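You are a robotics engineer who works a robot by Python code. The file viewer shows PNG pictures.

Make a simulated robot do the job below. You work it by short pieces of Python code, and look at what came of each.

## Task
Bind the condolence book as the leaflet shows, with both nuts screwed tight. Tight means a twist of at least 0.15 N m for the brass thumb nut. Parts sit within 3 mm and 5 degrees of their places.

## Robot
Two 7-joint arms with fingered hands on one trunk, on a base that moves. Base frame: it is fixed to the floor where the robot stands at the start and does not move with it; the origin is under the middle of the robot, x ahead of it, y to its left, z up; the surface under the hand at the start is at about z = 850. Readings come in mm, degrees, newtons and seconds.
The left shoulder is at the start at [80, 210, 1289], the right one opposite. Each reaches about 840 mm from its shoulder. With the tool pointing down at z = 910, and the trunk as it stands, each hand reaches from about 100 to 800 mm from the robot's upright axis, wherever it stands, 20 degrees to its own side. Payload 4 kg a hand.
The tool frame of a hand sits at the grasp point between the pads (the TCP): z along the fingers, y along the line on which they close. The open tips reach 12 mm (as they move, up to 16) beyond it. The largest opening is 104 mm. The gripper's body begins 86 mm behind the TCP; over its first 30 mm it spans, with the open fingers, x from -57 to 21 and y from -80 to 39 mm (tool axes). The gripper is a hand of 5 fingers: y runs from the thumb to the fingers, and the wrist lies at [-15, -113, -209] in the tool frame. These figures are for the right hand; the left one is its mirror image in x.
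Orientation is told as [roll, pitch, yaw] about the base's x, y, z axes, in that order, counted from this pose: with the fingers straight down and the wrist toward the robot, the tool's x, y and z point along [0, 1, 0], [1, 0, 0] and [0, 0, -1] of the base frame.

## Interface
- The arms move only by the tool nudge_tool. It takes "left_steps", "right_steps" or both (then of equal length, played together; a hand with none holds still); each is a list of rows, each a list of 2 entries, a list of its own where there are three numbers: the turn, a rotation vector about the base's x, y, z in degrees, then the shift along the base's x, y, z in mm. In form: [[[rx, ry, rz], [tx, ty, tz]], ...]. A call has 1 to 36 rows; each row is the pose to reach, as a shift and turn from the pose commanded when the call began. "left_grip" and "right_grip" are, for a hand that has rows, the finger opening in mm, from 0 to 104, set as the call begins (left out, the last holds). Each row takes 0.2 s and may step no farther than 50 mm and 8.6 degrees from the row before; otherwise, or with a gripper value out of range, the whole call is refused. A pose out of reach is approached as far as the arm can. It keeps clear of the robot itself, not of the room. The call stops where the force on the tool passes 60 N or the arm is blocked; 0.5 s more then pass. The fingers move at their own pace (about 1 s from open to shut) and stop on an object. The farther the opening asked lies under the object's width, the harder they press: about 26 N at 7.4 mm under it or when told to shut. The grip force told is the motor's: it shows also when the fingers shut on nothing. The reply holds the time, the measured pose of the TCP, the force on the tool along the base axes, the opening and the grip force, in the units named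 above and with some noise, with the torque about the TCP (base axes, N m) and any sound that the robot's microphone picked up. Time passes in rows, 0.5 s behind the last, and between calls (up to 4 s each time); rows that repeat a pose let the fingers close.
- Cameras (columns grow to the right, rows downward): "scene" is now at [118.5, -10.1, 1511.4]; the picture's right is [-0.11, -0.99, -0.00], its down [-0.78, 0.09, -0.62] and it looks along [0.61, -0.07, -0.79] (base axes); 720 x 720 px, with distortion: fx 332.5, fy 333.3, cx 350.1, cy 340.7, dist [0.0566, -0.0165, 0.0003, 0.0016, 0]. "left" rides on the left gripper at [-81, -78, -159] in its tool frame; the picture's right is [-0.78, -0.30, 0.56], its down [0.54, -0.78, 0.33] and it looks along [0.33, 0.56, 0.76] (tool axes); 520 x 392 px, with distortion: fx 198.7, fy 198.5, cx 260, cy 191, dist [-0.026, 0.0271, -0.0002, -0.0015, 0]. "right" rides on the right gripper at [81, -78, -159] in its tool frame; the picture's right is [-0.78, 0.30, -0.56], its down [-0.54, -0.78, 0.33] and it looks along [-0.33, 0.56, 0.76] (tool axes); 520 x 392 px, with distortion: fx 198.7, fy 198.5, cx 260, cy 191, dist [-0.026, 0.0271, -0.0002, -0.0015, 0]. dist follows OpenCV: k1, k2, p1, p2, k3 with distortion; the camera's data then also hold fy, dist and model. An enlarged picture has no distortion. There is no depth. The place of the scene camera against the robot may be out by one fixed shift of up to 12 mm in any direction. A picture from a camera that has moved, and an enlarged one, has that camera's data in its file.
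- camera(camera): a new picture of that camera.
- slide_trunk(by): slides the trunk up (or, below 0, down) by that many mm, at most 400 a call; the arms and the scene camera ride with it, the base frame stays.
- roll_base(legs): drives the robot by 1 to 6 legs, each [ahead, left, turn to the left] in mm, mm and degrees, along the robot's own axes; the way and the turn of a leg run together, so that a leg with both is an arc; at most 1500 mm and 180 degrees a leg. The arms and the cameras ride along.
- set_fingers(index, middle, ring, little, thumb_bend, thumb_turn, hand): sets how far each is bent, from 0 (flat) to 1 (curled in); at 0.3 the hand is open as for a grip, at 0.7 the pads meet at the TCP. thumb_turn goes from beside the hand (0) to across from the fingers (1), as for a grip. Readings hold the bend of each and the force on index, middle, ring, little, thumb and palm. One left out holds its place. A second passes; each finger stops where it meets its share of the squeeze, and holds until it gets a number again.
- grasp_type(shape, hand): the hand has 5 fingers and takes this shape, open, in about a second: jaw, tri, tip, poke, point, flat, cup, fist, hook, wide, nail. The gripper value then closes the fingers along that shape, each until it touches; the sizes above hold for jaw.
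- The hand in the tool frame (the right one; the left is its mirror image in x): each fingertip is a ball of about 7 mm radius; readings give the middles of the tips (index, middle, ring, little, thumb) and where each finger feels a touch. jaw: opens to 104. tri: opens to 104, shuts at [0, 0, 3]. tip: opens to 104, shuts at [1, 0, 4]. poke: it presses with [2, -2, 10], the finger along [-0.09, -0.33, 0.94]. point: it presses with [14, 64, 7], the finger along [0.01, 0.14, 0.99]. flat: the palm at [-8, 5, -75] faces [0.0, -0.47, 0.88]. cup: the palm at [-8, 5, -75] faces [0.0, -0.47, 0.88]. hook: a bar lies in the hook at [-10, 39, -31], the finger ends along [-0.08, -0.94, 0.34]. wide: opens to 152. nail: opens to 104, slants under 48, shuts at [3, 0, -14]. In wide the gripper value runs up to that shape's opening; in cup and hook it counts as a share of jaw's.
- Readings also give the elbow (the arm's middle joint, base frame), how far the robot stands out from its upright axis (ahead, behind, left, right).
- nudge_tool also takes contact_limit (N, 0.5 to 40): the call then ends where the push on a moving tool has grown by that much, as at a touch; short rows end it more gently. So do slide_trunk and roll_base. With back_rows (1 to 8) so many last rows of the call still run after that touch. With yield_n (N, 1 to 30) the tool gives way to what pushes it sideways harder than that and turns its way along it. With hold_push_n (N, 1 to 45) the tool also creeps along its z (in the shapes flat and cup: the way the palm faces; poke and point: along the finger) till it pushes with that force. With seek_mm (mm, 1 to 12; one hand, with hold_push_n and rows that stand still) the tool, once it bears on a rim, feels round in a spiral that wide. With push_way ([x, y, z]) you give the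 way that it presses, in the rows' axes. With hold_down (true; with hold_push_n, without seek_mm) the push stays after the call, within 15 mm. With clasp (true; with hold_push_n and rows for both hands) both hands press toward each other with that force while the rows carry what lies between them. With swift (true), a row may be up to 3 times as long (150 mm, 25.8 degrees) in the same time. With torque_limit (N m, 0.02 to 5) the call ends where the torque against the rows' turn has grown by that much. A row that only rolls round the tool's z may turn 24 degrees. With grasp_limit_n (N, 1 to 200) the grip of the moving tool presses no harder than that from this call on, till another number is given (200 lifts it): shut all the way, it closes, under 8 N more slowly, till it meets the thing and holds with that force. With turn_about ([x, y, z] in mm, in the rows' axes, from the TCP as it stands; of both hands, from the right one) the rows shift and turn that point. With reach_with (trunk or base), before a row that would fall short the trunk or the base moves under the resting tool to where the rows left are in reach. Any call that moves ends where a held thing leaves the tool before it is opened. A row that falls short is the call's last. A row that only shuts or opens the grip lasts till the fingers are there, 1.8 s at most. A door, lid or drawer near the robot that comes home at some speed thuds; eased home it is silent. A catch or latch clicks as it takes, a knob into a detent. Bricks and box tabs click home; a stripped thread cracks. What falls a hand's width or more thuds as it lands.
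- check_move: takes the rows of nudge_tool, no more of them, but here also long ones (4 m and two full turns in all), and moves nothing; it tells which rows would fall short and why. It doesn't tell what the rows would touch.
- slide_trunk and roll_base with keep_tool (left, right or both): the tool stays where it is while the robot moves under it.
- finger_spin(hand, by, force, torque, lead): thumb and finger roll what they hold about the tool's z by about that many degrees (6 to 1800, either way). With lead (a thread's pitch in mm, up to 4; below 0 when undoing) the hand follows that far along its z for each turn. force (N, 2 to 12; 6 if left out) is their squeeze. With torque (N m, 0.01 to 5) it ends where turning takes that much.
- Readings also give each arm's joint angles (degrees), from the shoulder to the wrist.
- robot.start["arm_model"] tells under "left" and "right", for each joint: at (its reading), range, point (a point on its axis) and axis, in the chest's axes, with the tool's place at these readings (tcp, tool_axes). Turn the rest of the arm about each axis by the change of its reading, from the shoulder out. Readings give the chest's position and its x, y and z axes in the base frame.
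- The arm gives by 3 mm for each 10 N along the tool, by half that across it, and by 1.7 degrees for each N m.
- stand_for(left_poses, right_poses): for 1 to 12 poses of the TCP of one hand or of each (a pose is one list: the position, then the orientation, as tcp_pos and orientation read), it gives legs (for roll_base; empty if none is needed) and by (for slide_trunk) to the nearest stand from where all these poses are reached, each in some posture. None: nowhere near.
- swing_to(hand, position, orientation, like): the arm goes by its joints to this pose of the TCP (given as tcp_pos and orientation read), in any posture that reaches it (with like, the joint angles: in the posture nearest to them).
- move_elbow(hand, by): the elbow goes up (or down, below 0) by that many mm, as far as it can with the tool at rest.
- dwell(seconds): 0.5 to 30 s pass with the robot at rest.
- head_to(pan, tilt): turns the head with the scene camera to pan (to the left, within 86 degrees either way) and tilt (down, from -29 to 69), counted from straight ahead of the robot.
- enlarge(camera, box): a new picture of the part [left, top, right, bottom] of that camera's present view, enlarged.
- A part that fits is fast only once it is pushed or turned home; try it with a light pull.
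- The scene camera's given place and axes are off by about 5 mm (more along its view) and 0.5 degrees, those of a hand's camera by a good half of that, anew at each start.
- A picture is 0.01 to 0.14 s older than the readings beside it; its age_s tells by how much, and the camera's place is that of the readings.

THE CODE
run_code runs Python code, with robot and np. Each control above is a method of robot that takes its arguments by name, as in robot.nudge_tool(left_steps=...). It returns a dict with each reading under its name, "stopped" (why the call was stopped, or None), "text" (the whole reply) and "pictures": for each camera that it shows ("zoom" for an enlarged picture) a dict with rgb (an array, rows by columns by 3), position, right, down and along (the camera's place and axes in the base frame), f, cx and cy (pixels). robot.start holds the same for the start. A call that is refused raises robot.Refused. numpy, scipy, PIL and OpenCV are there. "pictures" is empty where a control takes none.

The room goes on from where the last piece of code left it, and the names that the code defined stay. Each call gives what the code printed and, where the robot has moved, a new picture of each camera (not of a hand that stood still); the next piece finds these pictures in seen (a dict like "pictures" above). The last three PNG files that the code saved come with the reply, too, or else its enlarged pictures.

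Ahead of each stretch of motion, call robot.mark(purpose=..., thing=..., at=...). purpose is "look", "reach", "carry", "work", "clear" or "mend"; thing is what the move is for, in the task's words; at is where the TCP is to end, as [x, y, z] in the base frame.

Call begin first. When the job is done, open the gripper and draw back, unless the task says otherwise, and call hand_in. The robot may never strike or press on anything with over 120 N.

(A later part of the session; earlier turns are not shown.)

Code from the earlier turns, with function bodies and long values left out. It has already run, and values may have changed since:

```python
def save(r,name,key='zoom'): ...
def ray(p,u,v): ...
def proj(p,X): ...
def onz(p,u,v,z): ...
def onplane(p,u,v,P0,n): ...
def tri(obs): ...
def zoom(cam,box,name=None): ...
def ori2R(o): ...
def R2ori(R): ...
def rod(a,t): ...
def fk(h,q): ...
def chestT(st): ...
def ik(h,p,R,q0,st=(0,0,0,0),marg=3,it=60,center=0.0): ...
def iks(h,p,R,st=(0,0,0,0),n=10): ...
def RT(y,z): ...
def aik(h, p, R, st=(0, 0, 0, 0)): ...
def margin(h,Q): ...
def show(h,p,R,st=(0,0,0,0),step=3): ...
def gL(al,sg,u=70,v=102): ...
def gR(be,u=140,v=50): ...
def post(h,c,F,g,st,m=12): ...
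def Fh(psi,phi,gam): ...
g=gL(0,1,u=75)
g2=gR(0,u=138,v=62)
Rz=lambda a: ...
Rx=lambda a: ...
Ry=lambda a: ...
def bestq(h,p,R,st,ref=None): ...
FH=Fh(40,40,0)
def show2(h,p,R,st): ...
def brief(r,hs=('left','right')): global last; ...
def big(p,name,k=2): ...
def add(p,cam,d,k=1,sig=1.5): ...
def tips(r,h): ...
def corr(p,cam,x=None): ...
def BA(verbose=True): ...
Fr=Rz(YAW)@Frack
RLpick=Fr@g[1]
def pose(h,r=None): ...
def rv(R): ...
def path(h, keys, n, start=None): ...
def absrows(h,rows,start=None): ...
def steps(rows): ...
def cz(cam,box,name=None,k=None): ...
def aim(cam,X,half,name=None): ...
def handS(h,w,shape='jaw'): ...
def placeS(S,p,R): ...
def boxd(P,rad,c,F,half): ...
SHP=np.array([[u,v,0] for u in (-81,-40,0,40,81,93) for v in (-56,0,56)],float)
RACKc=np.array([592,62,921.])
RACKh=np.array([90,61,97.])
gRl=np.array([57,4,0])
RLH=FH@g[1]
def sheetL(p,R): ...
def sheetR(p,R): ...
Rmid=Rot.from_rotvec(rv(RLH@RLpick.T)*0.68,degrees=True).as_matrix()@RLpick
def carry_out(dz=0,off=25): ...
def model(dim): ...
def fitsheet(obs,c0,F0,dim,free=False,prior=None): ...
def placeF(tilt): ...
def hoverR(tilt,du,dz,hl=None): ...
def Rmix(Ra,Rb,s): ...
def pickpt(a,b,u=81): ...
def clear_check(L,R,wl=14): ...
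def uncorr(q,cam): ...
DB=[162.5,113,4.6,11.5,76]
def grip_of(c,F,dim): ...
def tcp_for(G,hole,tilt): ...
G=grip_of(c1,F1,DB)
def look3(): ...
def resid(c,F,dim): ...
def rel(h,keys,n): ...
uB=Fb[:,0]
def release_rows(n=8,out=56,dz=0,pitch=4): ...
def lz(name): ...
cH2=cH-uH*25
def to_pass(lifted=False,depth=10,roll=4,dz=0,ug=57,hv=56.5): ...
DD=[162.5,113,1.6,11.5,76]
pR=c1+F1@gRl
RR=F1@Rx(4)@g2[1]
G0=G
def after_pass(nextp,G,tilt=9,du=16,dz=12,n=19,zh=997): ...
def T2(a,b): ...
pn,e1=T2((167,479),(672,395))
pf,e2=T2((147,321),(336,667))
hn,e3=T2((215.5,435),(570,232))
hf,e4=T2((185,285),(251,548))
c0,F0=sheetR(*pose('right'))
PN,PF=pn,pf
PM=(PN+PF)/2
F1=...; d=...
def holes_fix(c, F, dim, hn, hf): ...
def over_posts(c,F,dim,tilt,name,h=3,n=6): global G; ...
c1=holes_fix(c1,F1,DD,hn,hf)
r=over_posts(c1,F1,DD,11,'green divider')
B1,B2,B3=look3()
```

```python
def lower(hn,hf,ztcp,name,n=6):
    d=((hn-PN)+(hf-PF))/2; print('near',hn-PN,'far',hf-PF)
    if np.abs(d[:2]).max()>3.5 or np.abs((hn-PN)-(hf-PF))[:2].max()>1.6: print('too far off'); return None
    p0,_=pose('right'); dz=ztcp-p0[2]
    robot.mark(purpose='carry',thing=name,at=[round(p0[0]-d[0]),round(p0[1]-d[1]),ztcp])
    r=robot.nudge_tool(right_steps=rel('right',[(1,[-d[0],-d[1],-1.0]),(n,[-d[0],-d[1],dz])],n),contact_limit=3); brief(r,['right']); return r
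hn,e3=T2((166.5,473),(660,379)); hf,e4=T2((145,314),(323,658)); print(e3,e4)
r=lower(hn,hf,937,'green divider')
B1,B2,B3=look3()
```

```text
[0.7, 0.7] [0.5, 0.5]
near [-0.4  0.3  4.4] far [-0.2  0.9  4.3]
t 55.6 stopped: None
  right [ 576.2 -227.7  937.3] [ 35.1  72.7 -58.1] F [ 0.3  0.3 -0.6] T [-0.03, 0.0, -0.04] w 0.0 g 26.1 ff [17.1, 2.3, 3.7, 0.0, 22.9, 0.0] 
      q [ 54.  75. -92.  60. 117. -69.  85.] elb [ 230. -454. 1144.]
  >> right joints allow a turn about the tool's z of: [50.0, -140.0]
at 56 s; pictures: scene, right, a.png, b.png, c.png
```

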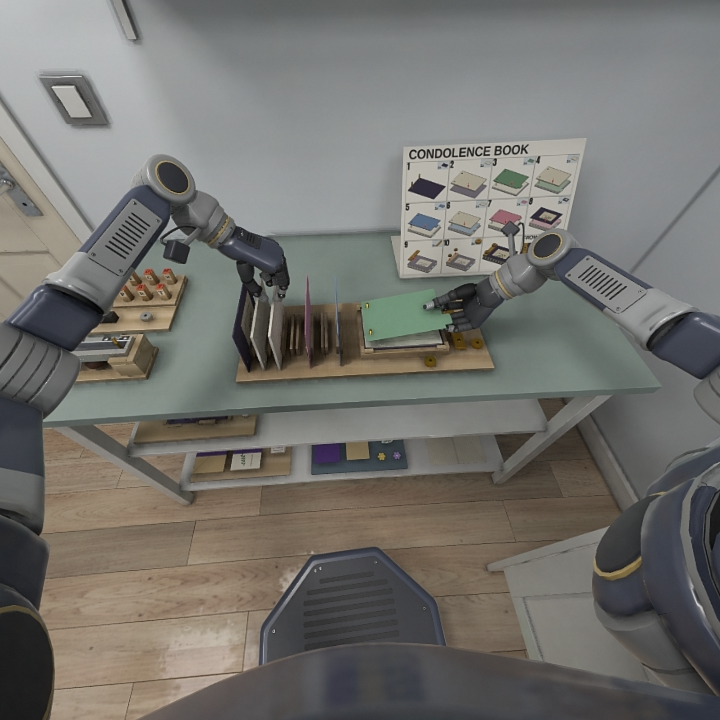

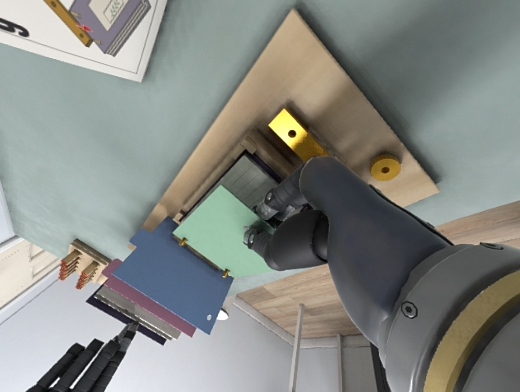

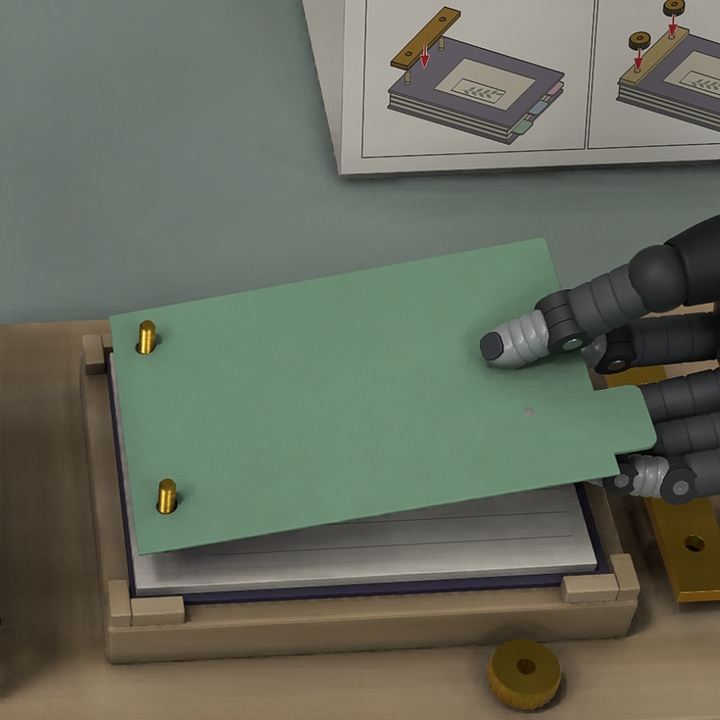

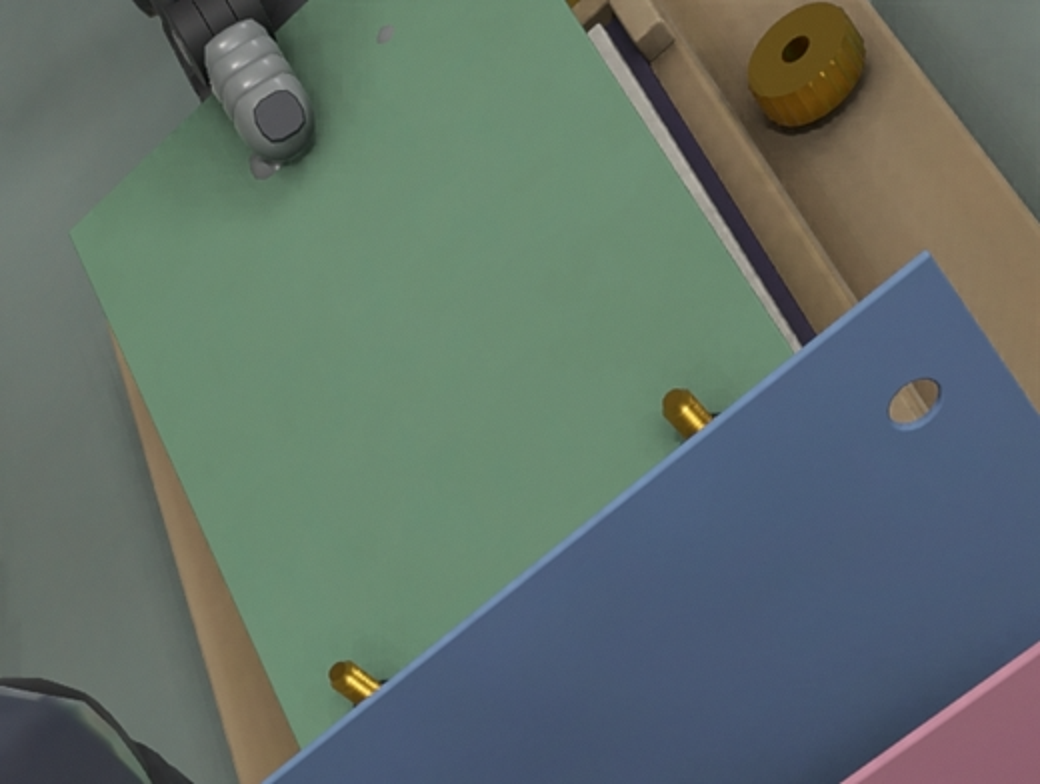

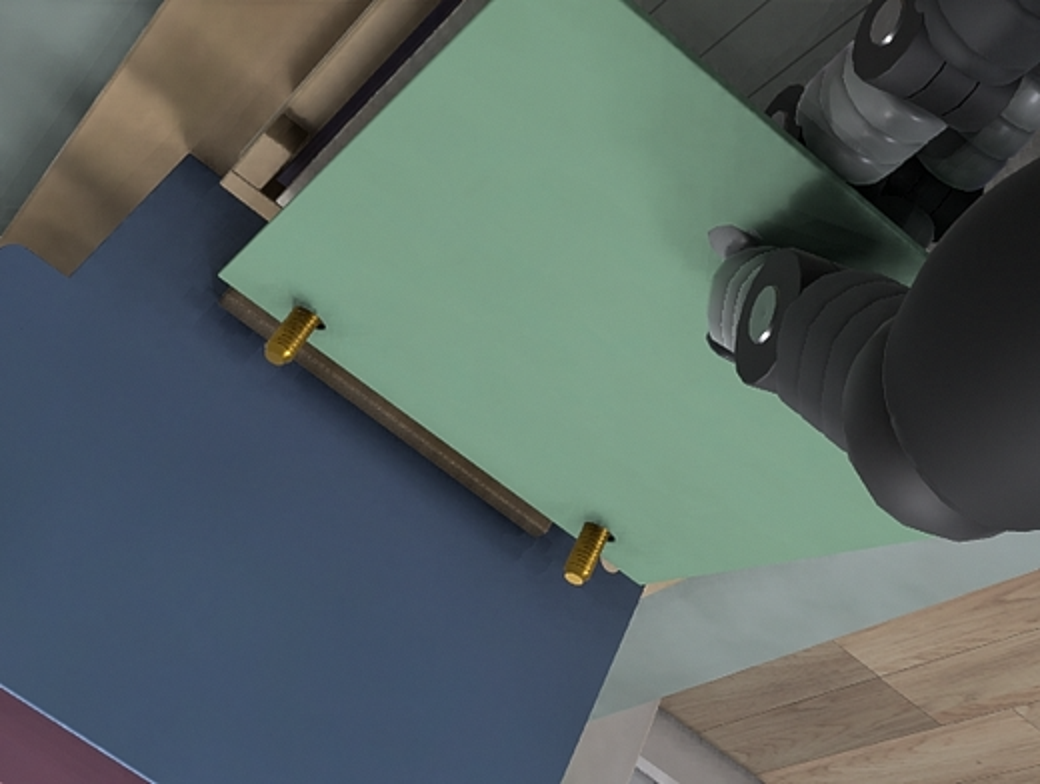

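```python
def release_and_reach(name,pk,zl,open_l,open_r=12,out=62,dz=0):
    R=release_rows(8,out,dz,pitch=2)
    L=path('left',[(3,[pk[0],pk[1],zl+22],RLpick),(8,[pk[0],pk[1],zl],RLpick)],8)
    robot.mark(purpose='clear',thing=name,at=(pose('right')[0]+uB*out+[0,0,dz]).round().tolist())
    r=robot.nudge_tool(right_steps=R,right_grip=open_r,left_steps=L,left_grip=open_l); brief(r)
    aim('scene',PM+[0,-75,-15],60,'a.png'); aim('scene',[pk[0],pk[1],975],45,'b.png'); aim('right',PM+[0,-70,-25],90,'c.png')
release_and_reach('green divider',[590,91],964.5,9.5)
```

```text
t 57.8 stopped: None
  left [591.   92.3 964.9] [  0.1   0.3 -93.2] F [-0.3 -0.2  0.7] T [-0.01, 0.01, -0.04] w 8.2 g 0.0 ff [0.1, 0.0, 0.1, 0.1, 0.0, 0.1] 
      q [ 22.  74. -66.  49.  97. -84. -70.] elb [ 341.  334. 1127.]
  right [ 573.7 -289.   937.6] [ 31.9  71.  -61.5] F [ 0.6  0.3 -0.4] T [-0.03, 0.01, 0.01] w 11.0 g 0.1 ff [0.0, 0.1, 0.1, 0.0, 0.1, 0.0] 
      q [ 56.  76. -91.  53. 118. -75.  78.] elb [ 222. -463. 1149.]
  >> left joints allow a turn about the tool's z of: [40.0, -210.0]
  >> right joints allow a turn about the tool's z of: [40.0, -130.0]
at 58 s; pictures: scene, right, left, a.png, b.png, c.png
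```

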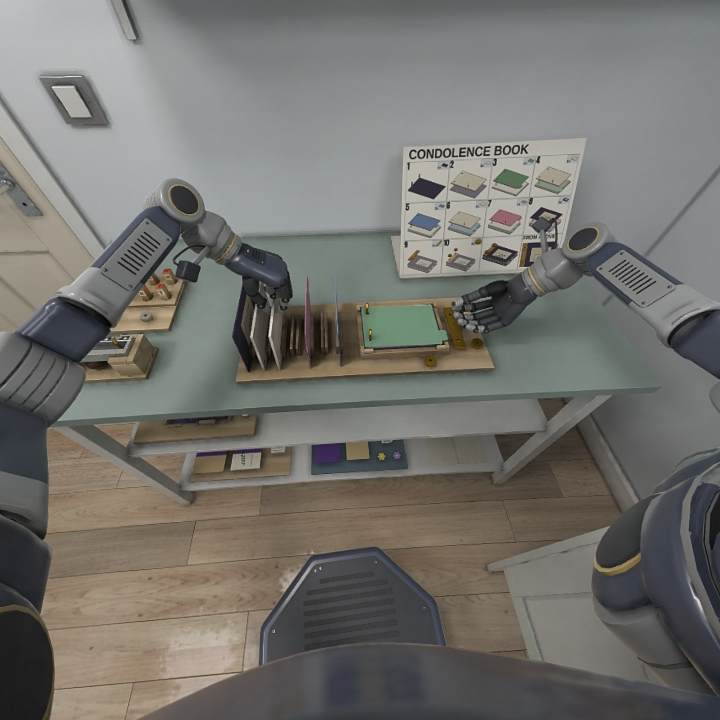

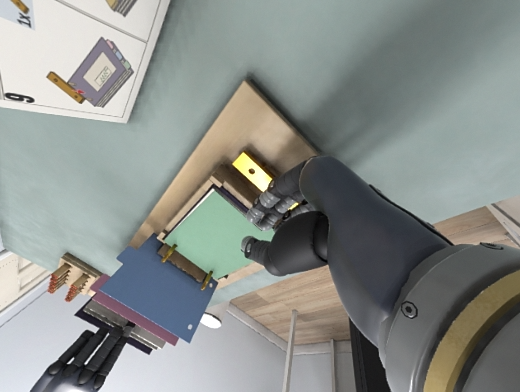

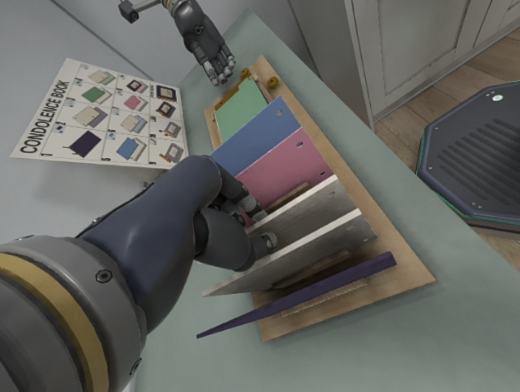

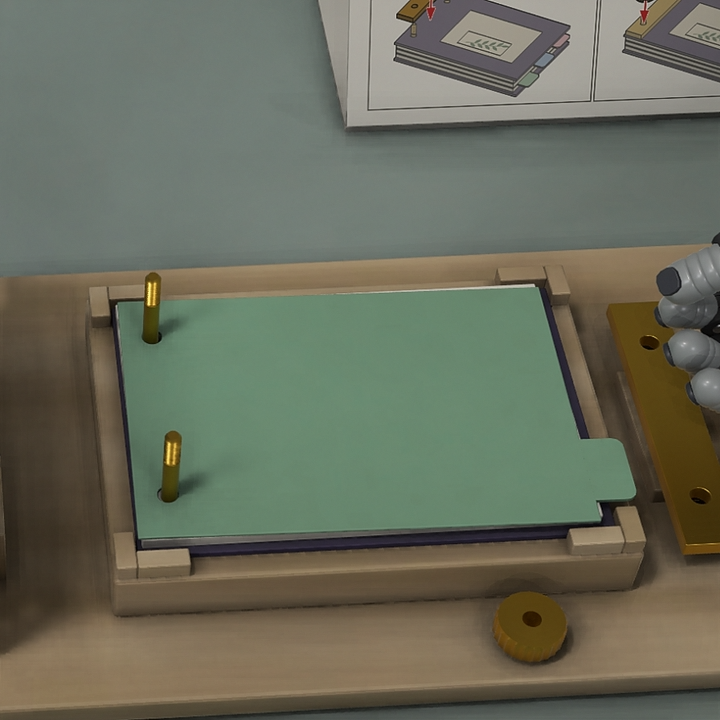

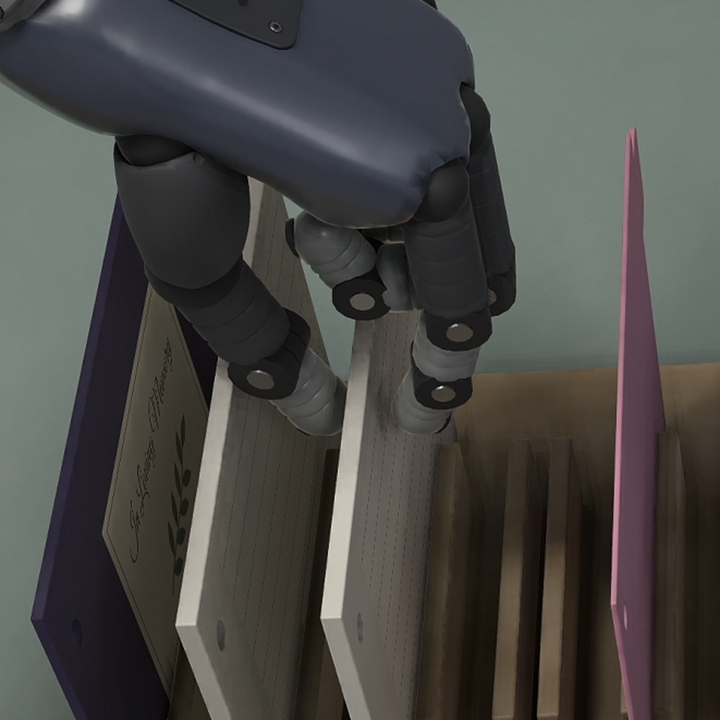

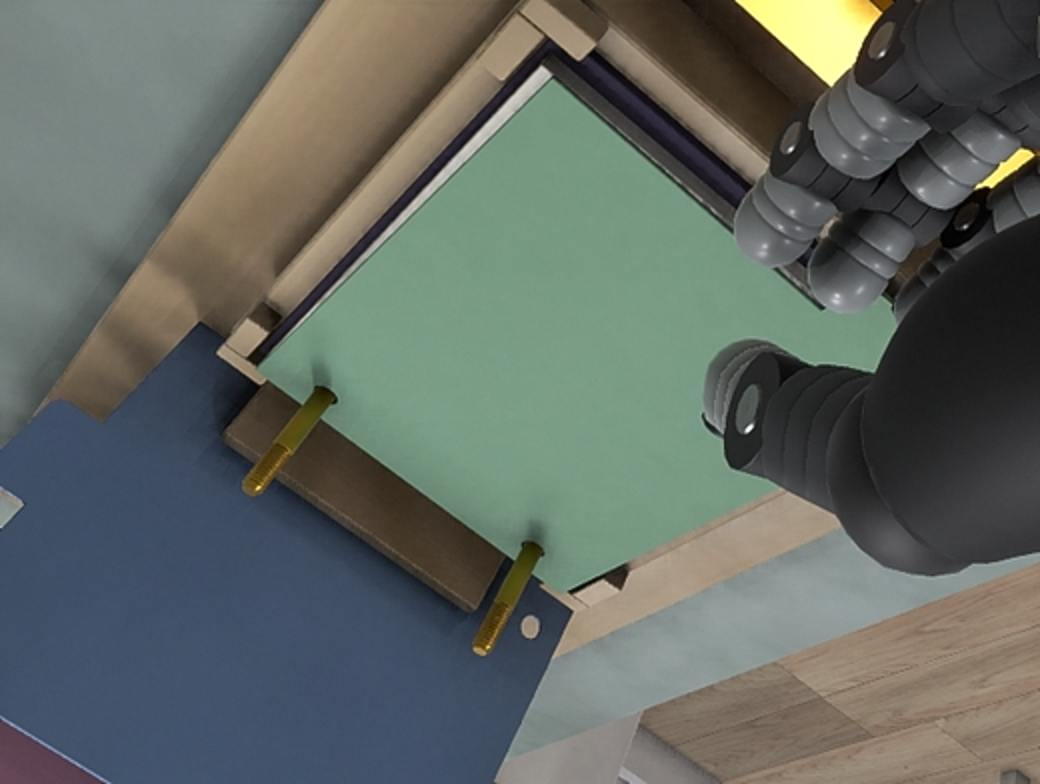

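```python
def to_pass(depth=11,roll=4,sag=0,dz=0,ug=57,hv=56.5,twist=-6.5):
    p0,Rr=pose('left'); pr,Rq=pose('right')
    pL=cH2+FH@np.array([0.5,hv-depth,0]); F=FH@Ry(twist)@Rx(sag); c=pL-F@np.array([0.5,hv-depth,0.5])
    pR=c+F@np.array([ug,4,0]); RR=F@Rx(roll)@g2[1]; n=25
    L=path('left',[(3,p0+[0,0,28],Rr),(8,p0+[-28,1.6,135+dz],Rr),(15,[450,p0[1]*0.4+8,1105+dz],Rmid),(21,pL,RLH)],n)
    R=path('right',[(2,pr+[-3,2,18],Rq),(12,[535,-235,1020],Rmix(Rq,RR,0.45)),(20,pR+F[:,0]*(9+ug),RR),(n,pR,RR)],n)
    out=[]
    for (p,Rl),(p2,R2) in zip(absrows('left',L),absrows('right',R)):
        Fi=Rl@g[1].T@Ry(twist)@Rx(sag); ci=p-Fi@np.array([0.5,hv-depth,0.5]); P,rad=placeS(handS('right',40),p2,R2)
        out.append([boxd(P,rad,ci,Fi,np.array([93,56,3])),boxd(SHP@Fi.T+ci,3,RACKc,Fr,RACKh)])
    print(np.array(out).T.round().astype(int),steps(L),steps(R))
    return L,R,pL,pR
def pick_and_bring(name,force=18,**kw):
    robot.mark(purpose='reach',thing=name,at=pose('left')[0].round().tolist())
    r=robot.nudge_tool(left_steps=[[[0,0,0],[0,0,0]]],left_grip=0,grasp_limit_n=force); brief(r,['left'])
    if min(r['left_finger forces'][0],r['left_finger forces'][4])<8: print('weak grip'); return
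    L,R,pL,pR=to_pass(**kw)
    robot.mark(purpose='carry',thing=name,at=pL.round().tolist())
    r=robot.nudge_tool(left_steps=L,right_steps=R,right_grip=40); brief(r)
    return aim('scene',cH2,100,'a.png'),aim('right',pR,80,'c.png')
B1,B3=pick_and_bring('second paper block',force=24,depth=9,sag=4)
```

```text
t 59.2 stopped: None
  left [590.8  92.1 964.8] [  0.1   0.3 -93.2] F [-1.1  0.2 -0.1] T [-0.03, 0.0, 0.06] w 0.2 g 23.9 ff [23.1, 0.0, 0.0, 0.0, 22.7, 0.0] 
      q [ 22.  74. -66.  49.  97. -84. -70.] elb [ 341.  334. 1127.]
  >> left joints allow a turn about the tool's z of: [40.0, -210.0]
[[357 356 355 353 352 350 347 342 333 309 277 242 206 172 141 111  82  57  38  26  19  17  17  17  17]
 [-63 -52 -40 -52 -49 -21   2  12  13  13  13  15  18  22  26  39  61  85 104 114 118 118 118 118 118]] (np.float64(29.0), np.float64(7.0)) (np.float64(18.4), np.float64(6.9))
t 64.6 stopped: None
  left [ 400.3  -27.3 1091.6] [  -0.3  -39.9 -129.5] F [ 0.1  0.8 -0.1] T [0.02, -0.03, 0.02] w 0.2 g 23.4 ff [24.5, 0.0, 0.0, 0.1, 24.9, 0.1] 
      q [  17.   63.  -52.   67.  127. -100.  -72.] elb [ 324.  299. 1068.]
  right [ 423.9  -84.7 1059.7] [85.1 32.  42.3] F [1.  0.1 0. ] T [0.0, 0.0, -0.02] w 37.7 g 0.1 ff [0.1, 0.0, 0.0, 0.0, 0.0, 0.0] 
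      q [ 53.  63. -78.  80. 128. -82.  34.] elb [ 224. -432. 1082.]
  >> left joints allow a turn about the tool's z of: [50.0, -260.0]
  >> right joints allow a turn about the tool's z of: [90.0, -100.0]
at 65 s; pictures: scene, right, left, a.png, c.png
```

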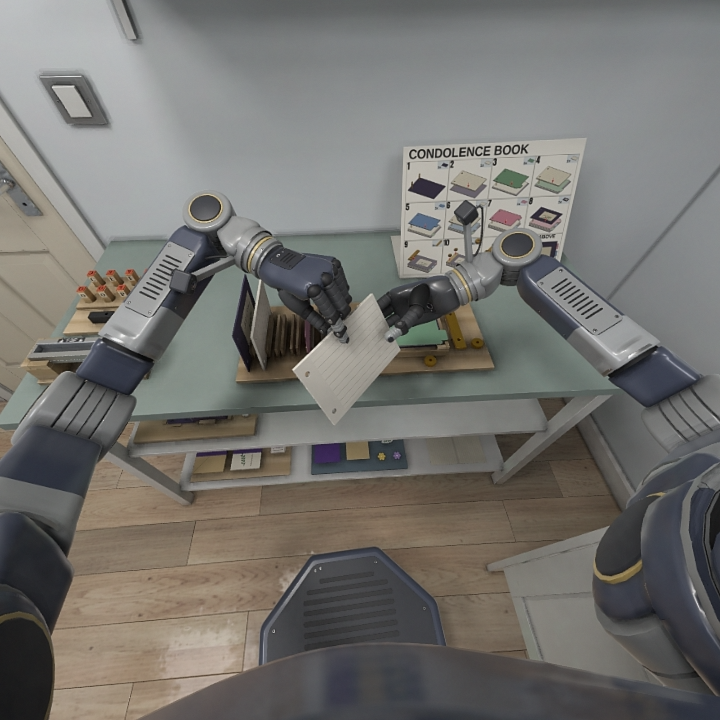

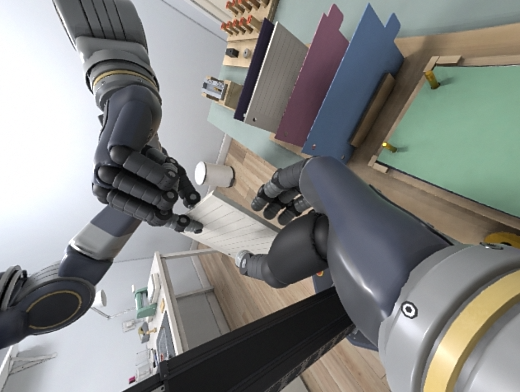

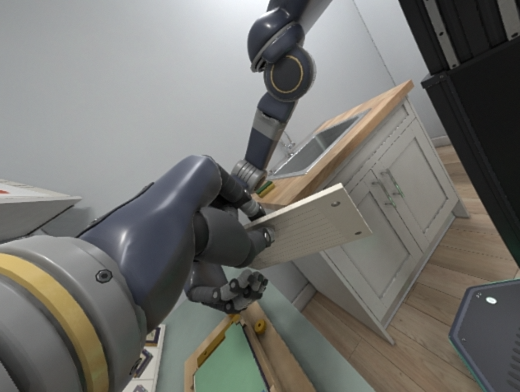

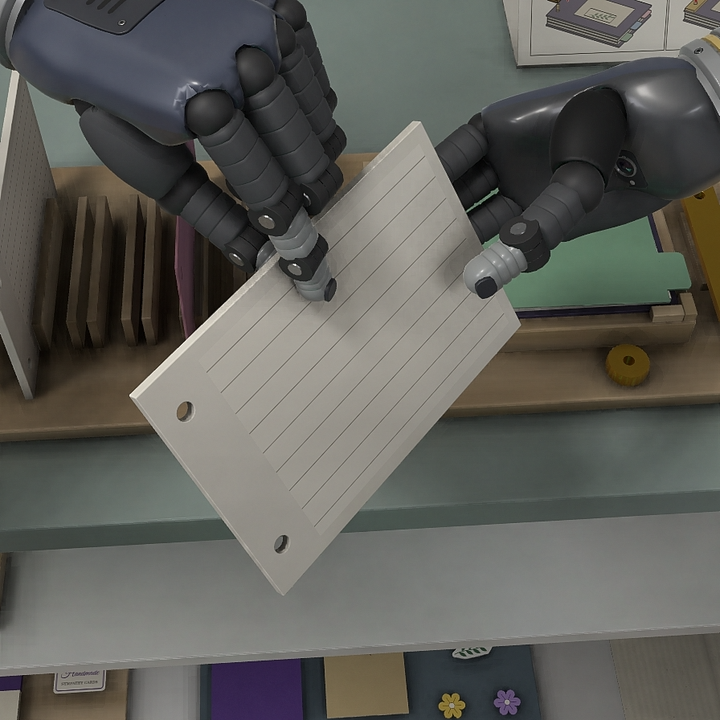

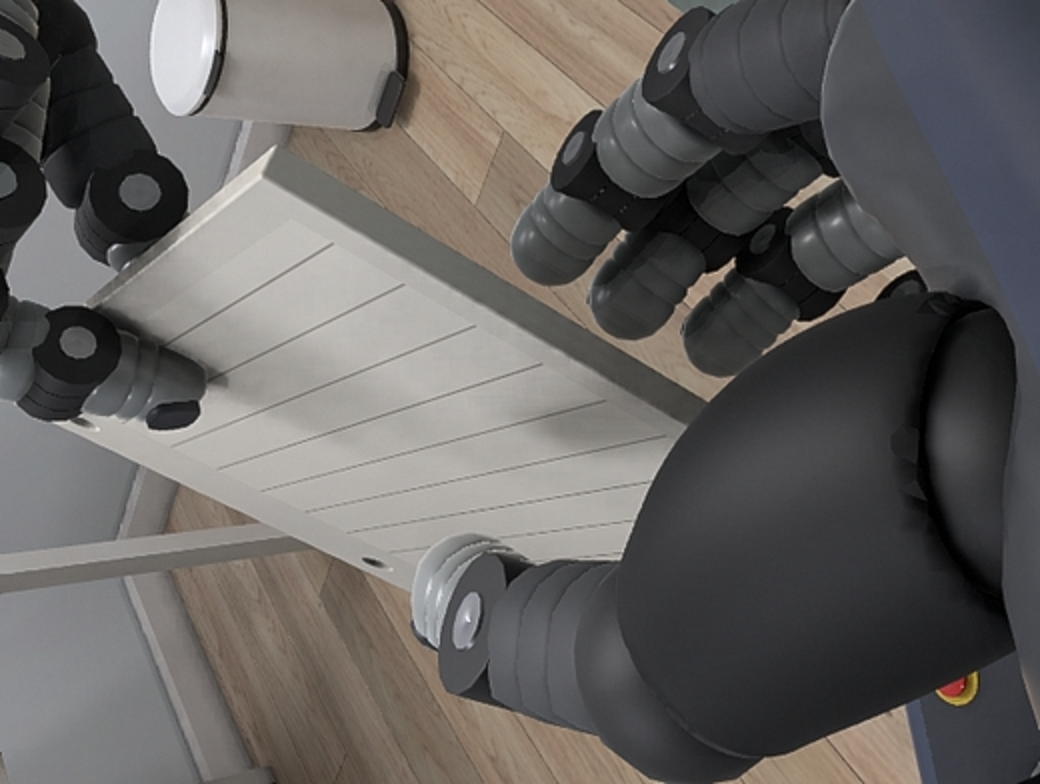

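```python
c0,F0=sheetR(*pose('right')); SL=corr(seen['left'],'left')
c1,F1,_=fitsheet([(B1,1,dict(TS=(135,399),TF=(419,121),BF=(521,323),BS=(285,596),HT=(185,410),HB=(282,544))),(B3,2,dict(TF=(265,172),TF_=(279,145),HB=(375,563))),(SL,1,dict(TS=(340,183),BS_=(372,234)))],c0,F0,DB)
print('TCP in sheet',(pose('right')[0]-c1)@F1,'left',(pose('left')[0]-c1)@F1)
Gdiv=G
def take_and_carry(name,c1,F1,nextp,G,tilt,zh=1010,force=200,adjust=True,dz=14,gl=gRl,open_l=14):
    pR=c1+F1@gl; RR=F1@Rx(4)@g2[1]
    robot.mark(purpose='reach',thing=name,at=pR.round().tolist())
    rows=path('right',[(2,pR,RR)],6) if adjust else [[[0,0,0],[0,0,0]]]
    r=robot.nudge_tool(right_steps=rows,right_grip=0,grasp_limit_n=force); brief(r,['right'])
    if r['right_finger forces'][4]<10: print('weak grip'); return None,None,None
    L,R,pT=after_pass(np.array(nextp),G,tilt=tilt,dz=dz,zh=zh); print(steps(L),steps(R))
    robot.mark(purpose='carry',thing=name,at=pT.round().tolist())
    r=robot.nudge_tool(left_steps=L,right_steps=R,left_grip=open_l); brief(r)
    return look3()
B1,B2,B3=take_and_carry('second paper block',c1,F1,[583,45],G0,9.5)
```

```text
fit rms 1.99 shift(local) [ 1.3  2.9 -2.1] rot(local) [ 1.2 -2.1 -0.3] dim [162.5 113.    4.6  11.5  76. ]
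TCP in sheet [55.7  1.4  0. ] left [ 0.6 44.2  0.1]
t 66.2 stopped: None
  right [ 427.3  -85.5 1060.8] [84.3 26.4 40.2] F [ 0.6 -0.1 -0.9] T [0.0, -0.02, 0.01] w 0.8 g 18.0 ff [1.4, 0.2, 0.3, 0.1, 1.1, 0.1] 
      q [ 55.  61. -76.  82. 127. -80.  31.] elb [ 212. -433. 1070.]
  >> right joints allow a turn about the tool's z of: [100.0, -100.0]
weak grip
at 66 s; pictures: scene, right
```

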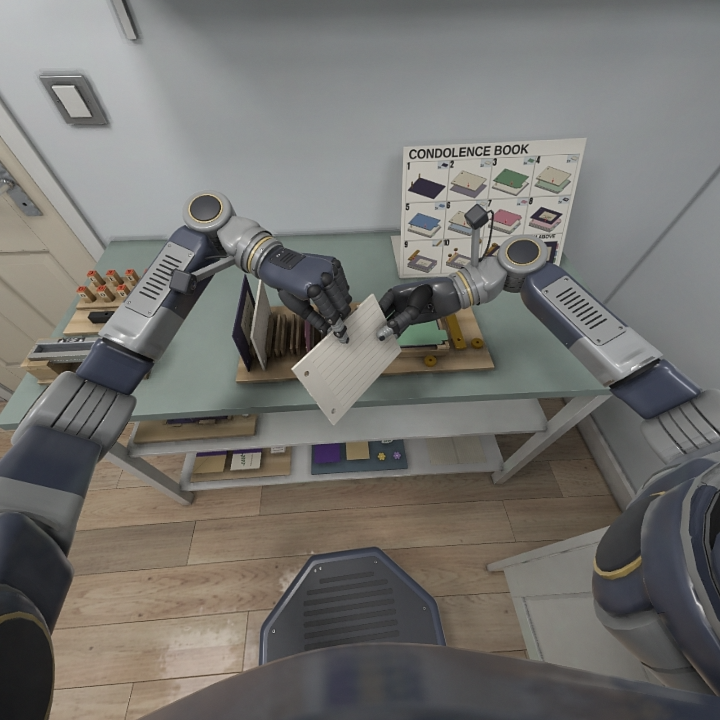

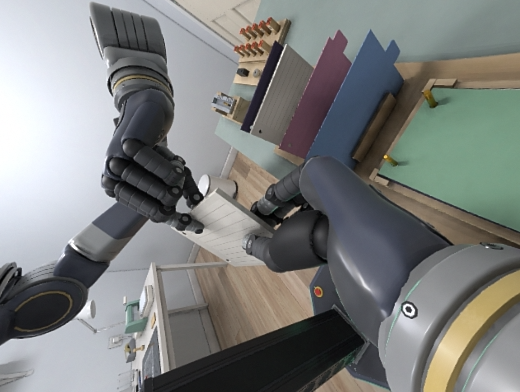

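```python
def carry_on(name,nextp,G,tilt,zh=1010,dz=14,open_l=14):
    if last['right_finger forces'][4]<10:
        r=robot.dwell(seconds=0.5); brief(r,['right'])
    if last['right_finger forces'][4]<10: print('weak grip'); return None,None,None
    L,R,pT=after_pass(np.array(nextp),G,tilt=tilt,dz=dz,zh=zh); print(steps(L),steps(R))
    robot.mark(purpose='carry',thing=name,at=pT.round().tolist())
    r=robot.nudge_tool(left_steps=L,right_steps=R,left_grip=open_l); brief(r)
    return look3()
B1,B2,B3=carry_on('second paper block',[583,45],G0,9.5)
```

```text
t 66.7 stopped: None
  right [ 427.   -85.4 1061.1] [84.4 26.3 40.2] F [ 0.7 -0.5  0.9] T [0.09, -0.09, 0.02] w 0.2 g 26.3 ff [12.7, 7.9, 3.7, 0.0, 24.5, 0.0] 
      q [ 55.  61. -76.  82. 127. -80.  30.] elb [ 212. -433. 1070.]
(np.float64(19.5), np.float64(6.1)) (np.float64(25.0), np.float64(7.7))
t 72.5 stopped: None
  left [ 582.2   45.3 1011.5] [ -0.3  -0.2 -93.6] F [ 0.5 -0.6 -0.3] T [0.0, -0.06, 0.01] w 11.8 g 0.1 ff [0.0, 0.0, 0.0, 0.0, 0.0, 0.0] 
      q [ 18.  79. -65.  51.  99. -85. -63.] elb [ 353.  318. 1154.]
  right [ 574.9 -243.4  964.4] [ 30.3  77.8 -61.7] F [ 0.5 -0.3 -0.6] T [-0.04, 0.03, -0.01] w 0.2 g 26.3 ff [15.6, 8.4, 3.2, 0.1, 26.6, 0.1] 
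      q [ 53.  77. -90.  54. 122. -77.  83.] elb [ 243. -456. 1155.]
  >> left joints allow a turn about the tool's z of: [40.0, -200.0]
  >> right joints allow a turn about the tool's z of: [40.0, -140.0]
at 73 s; pictures: scene, right, left, a.png, b.png, c.png
```

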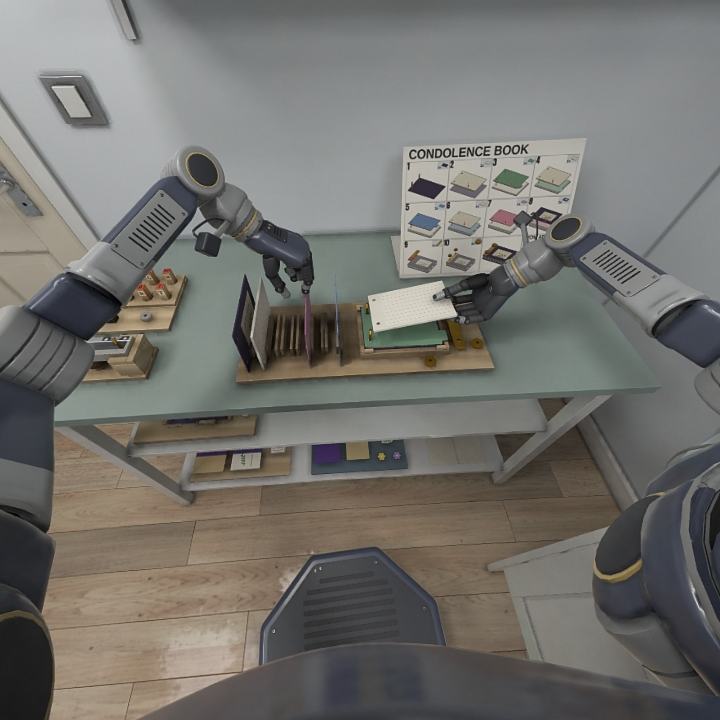

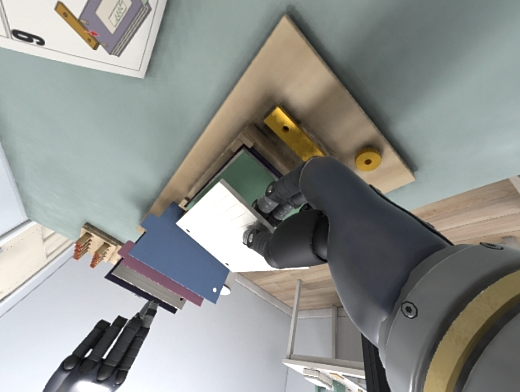

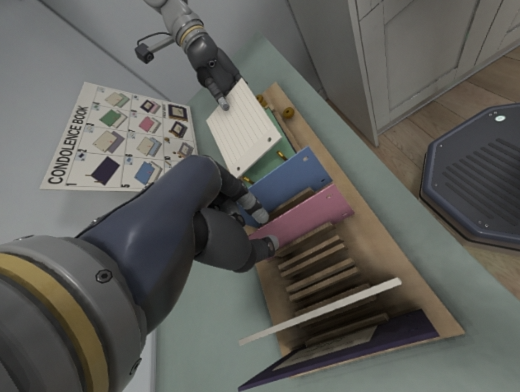

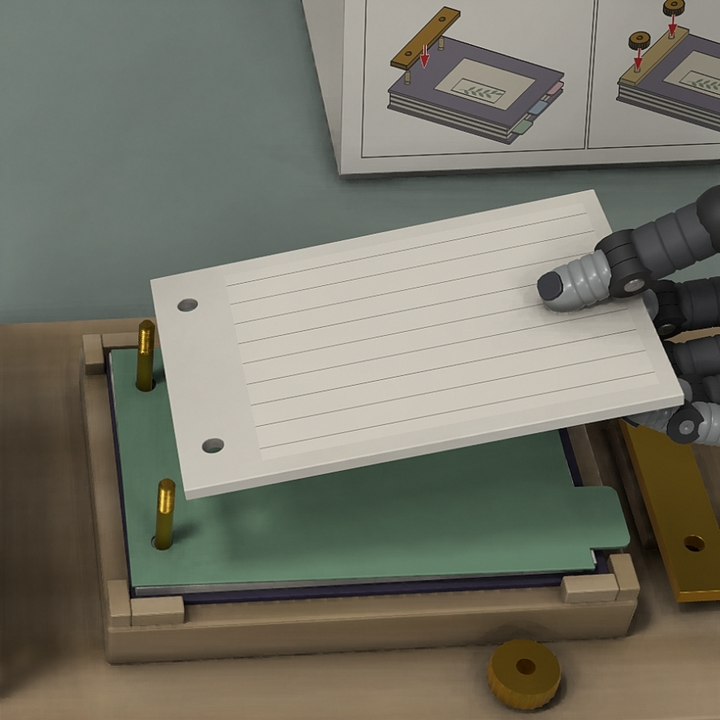

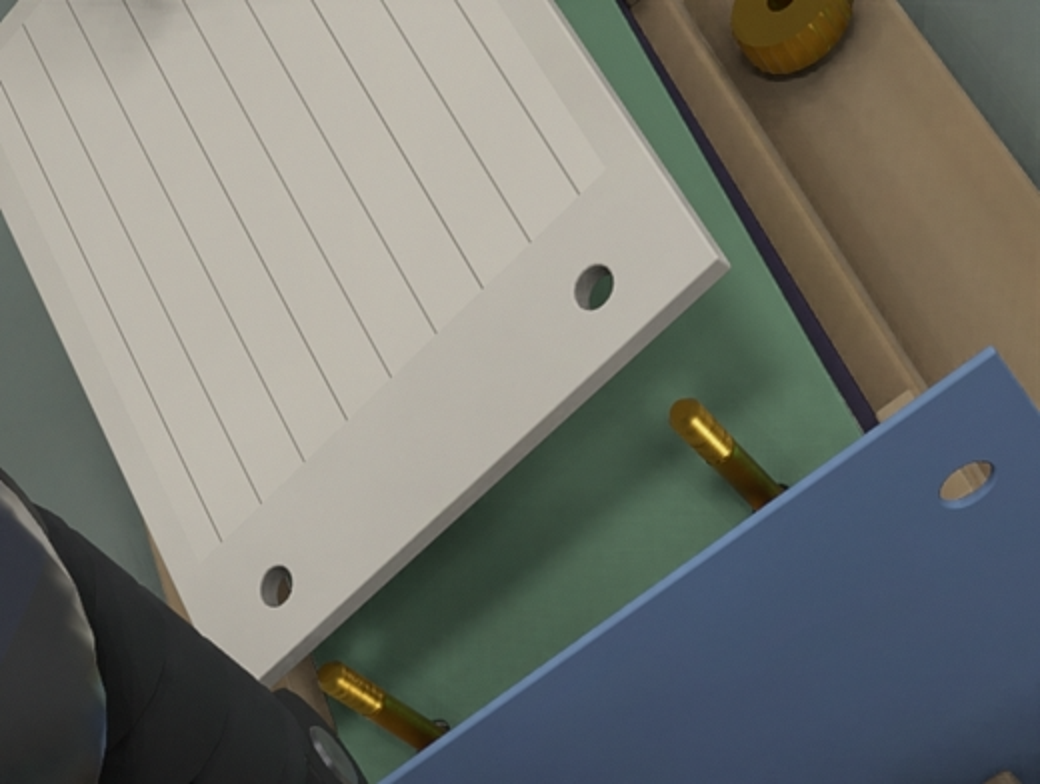

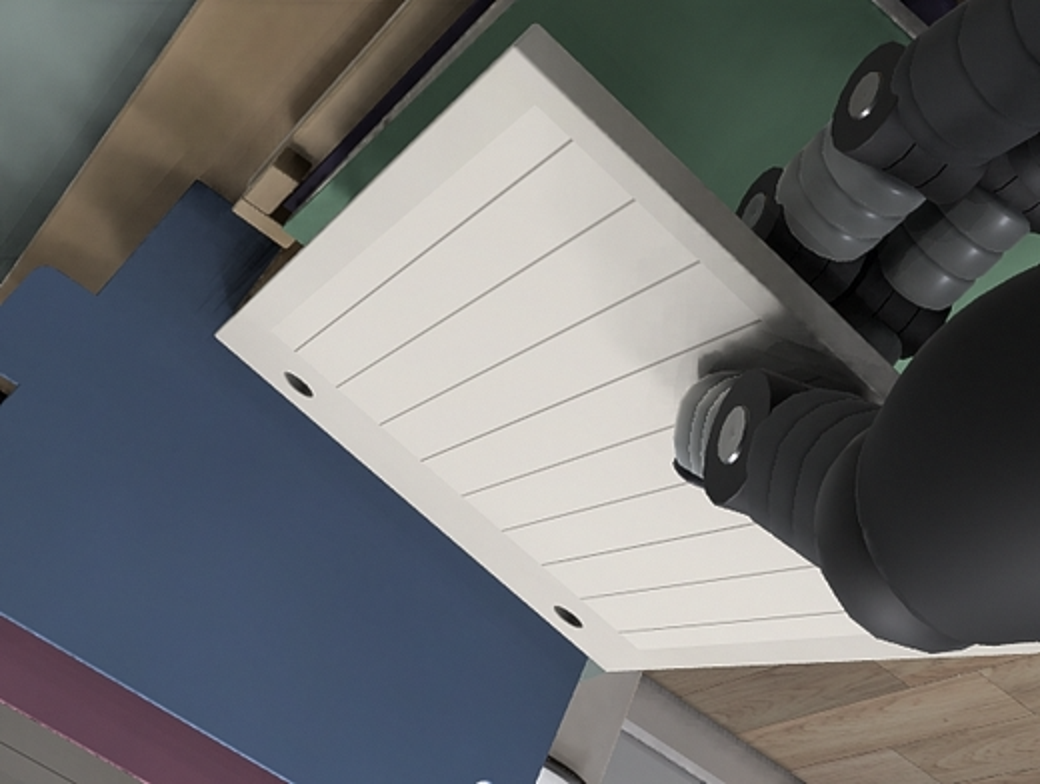

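```python
def measure(oS,oL,oR,posts,dim):
    global PN,PF,PM
    pn,e1=T2(*posts[0]); pf,e2=T2(*posts[1]); hn,e3=T2(oS['HB'],oL['HB']); hf,e4=T2(oS['HT'],oL['HT'])
    print(pn,pf,hn,hf,e1,e2,e3,e4); PN,PF=pn,pf; PM=(PN+PF)/2
    c0,F0=sheetR(*pose('right'))
    c1,F1,d=fitsheet([(B1,1,oS),(B2,2,oL),(B3,2,oR)],c0,F0,dim); resid(c1,F1,dim); print(hn-pn,hf-pf)
    return holes_fix(c1,F1,dim,hn,hf),F1
c1,F1=measure(dict(TS=(151,280),TF=(594,189),BF=(685,394),BS=(186,491),HT=(187.5,305),HB=(212.5,445.5)),dict(BS=(721,257),BS_=(731,266),TS=(259,679),HT=(276,586),HB=(594,287)),dict(TS=(215,336),TF=(515,45),TF_=(537,23),BS=(608,671),HT=(299,384),HB=(568,616)),[((167,481),(682,411)),((147,323),(330,675))],DB)
r=over_posts(c1,F1,DB,9,'second paper block')
B1,B2,B3=look3()
```

```text
[ 544.9 -101.3  927.3] [ 621.3 -105.3  926.5] [ 543.3 -115.8  946.5] [ 619.2 -119.6  937. ] [0.7, 0.7] [0.4, 0.4] [1.2, 1.2] [0.9, 0.9]
fit rms 3.01 shift(local) [-1.2  3.8  0.4] rot(local) [-13.4  -0.9   0.7] dim [162.5 113.    4.6  11.5  76. ]
near hole - tip [ -3.3 -14.8  15.6]  far hole - tip [ -4.5 -15.2   6.9]  rot [ -7.2 -11.5   0.6]
[ -1.6 -14.5  19.2] [ -2.1 -14.3  10.5]
fix [ 1.4 -0.3 -0.9]
target [ 574.1 -229.   951.5]
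t 74.2 stopped: None
  right [ 574.3 -228.6  950.2] [ 60.1  74.5 -32.8] F [ 0.5  0.2 -0.3] T [0.01, 0.01, 0.02] w 0.2 g 25.7 ff [15.7, 6.4, 6.3, 0.3, 28.5, 0.0] 
      q [ 56.  72. -89.  59. 120. -70.  78.] elb [ 223. -461. 1124.]
  >> right joints allow a turn about the tool's z of: [50.0, -130.0]
at 74 s; pictures: scene, right, a.png, b.png, c.png
```

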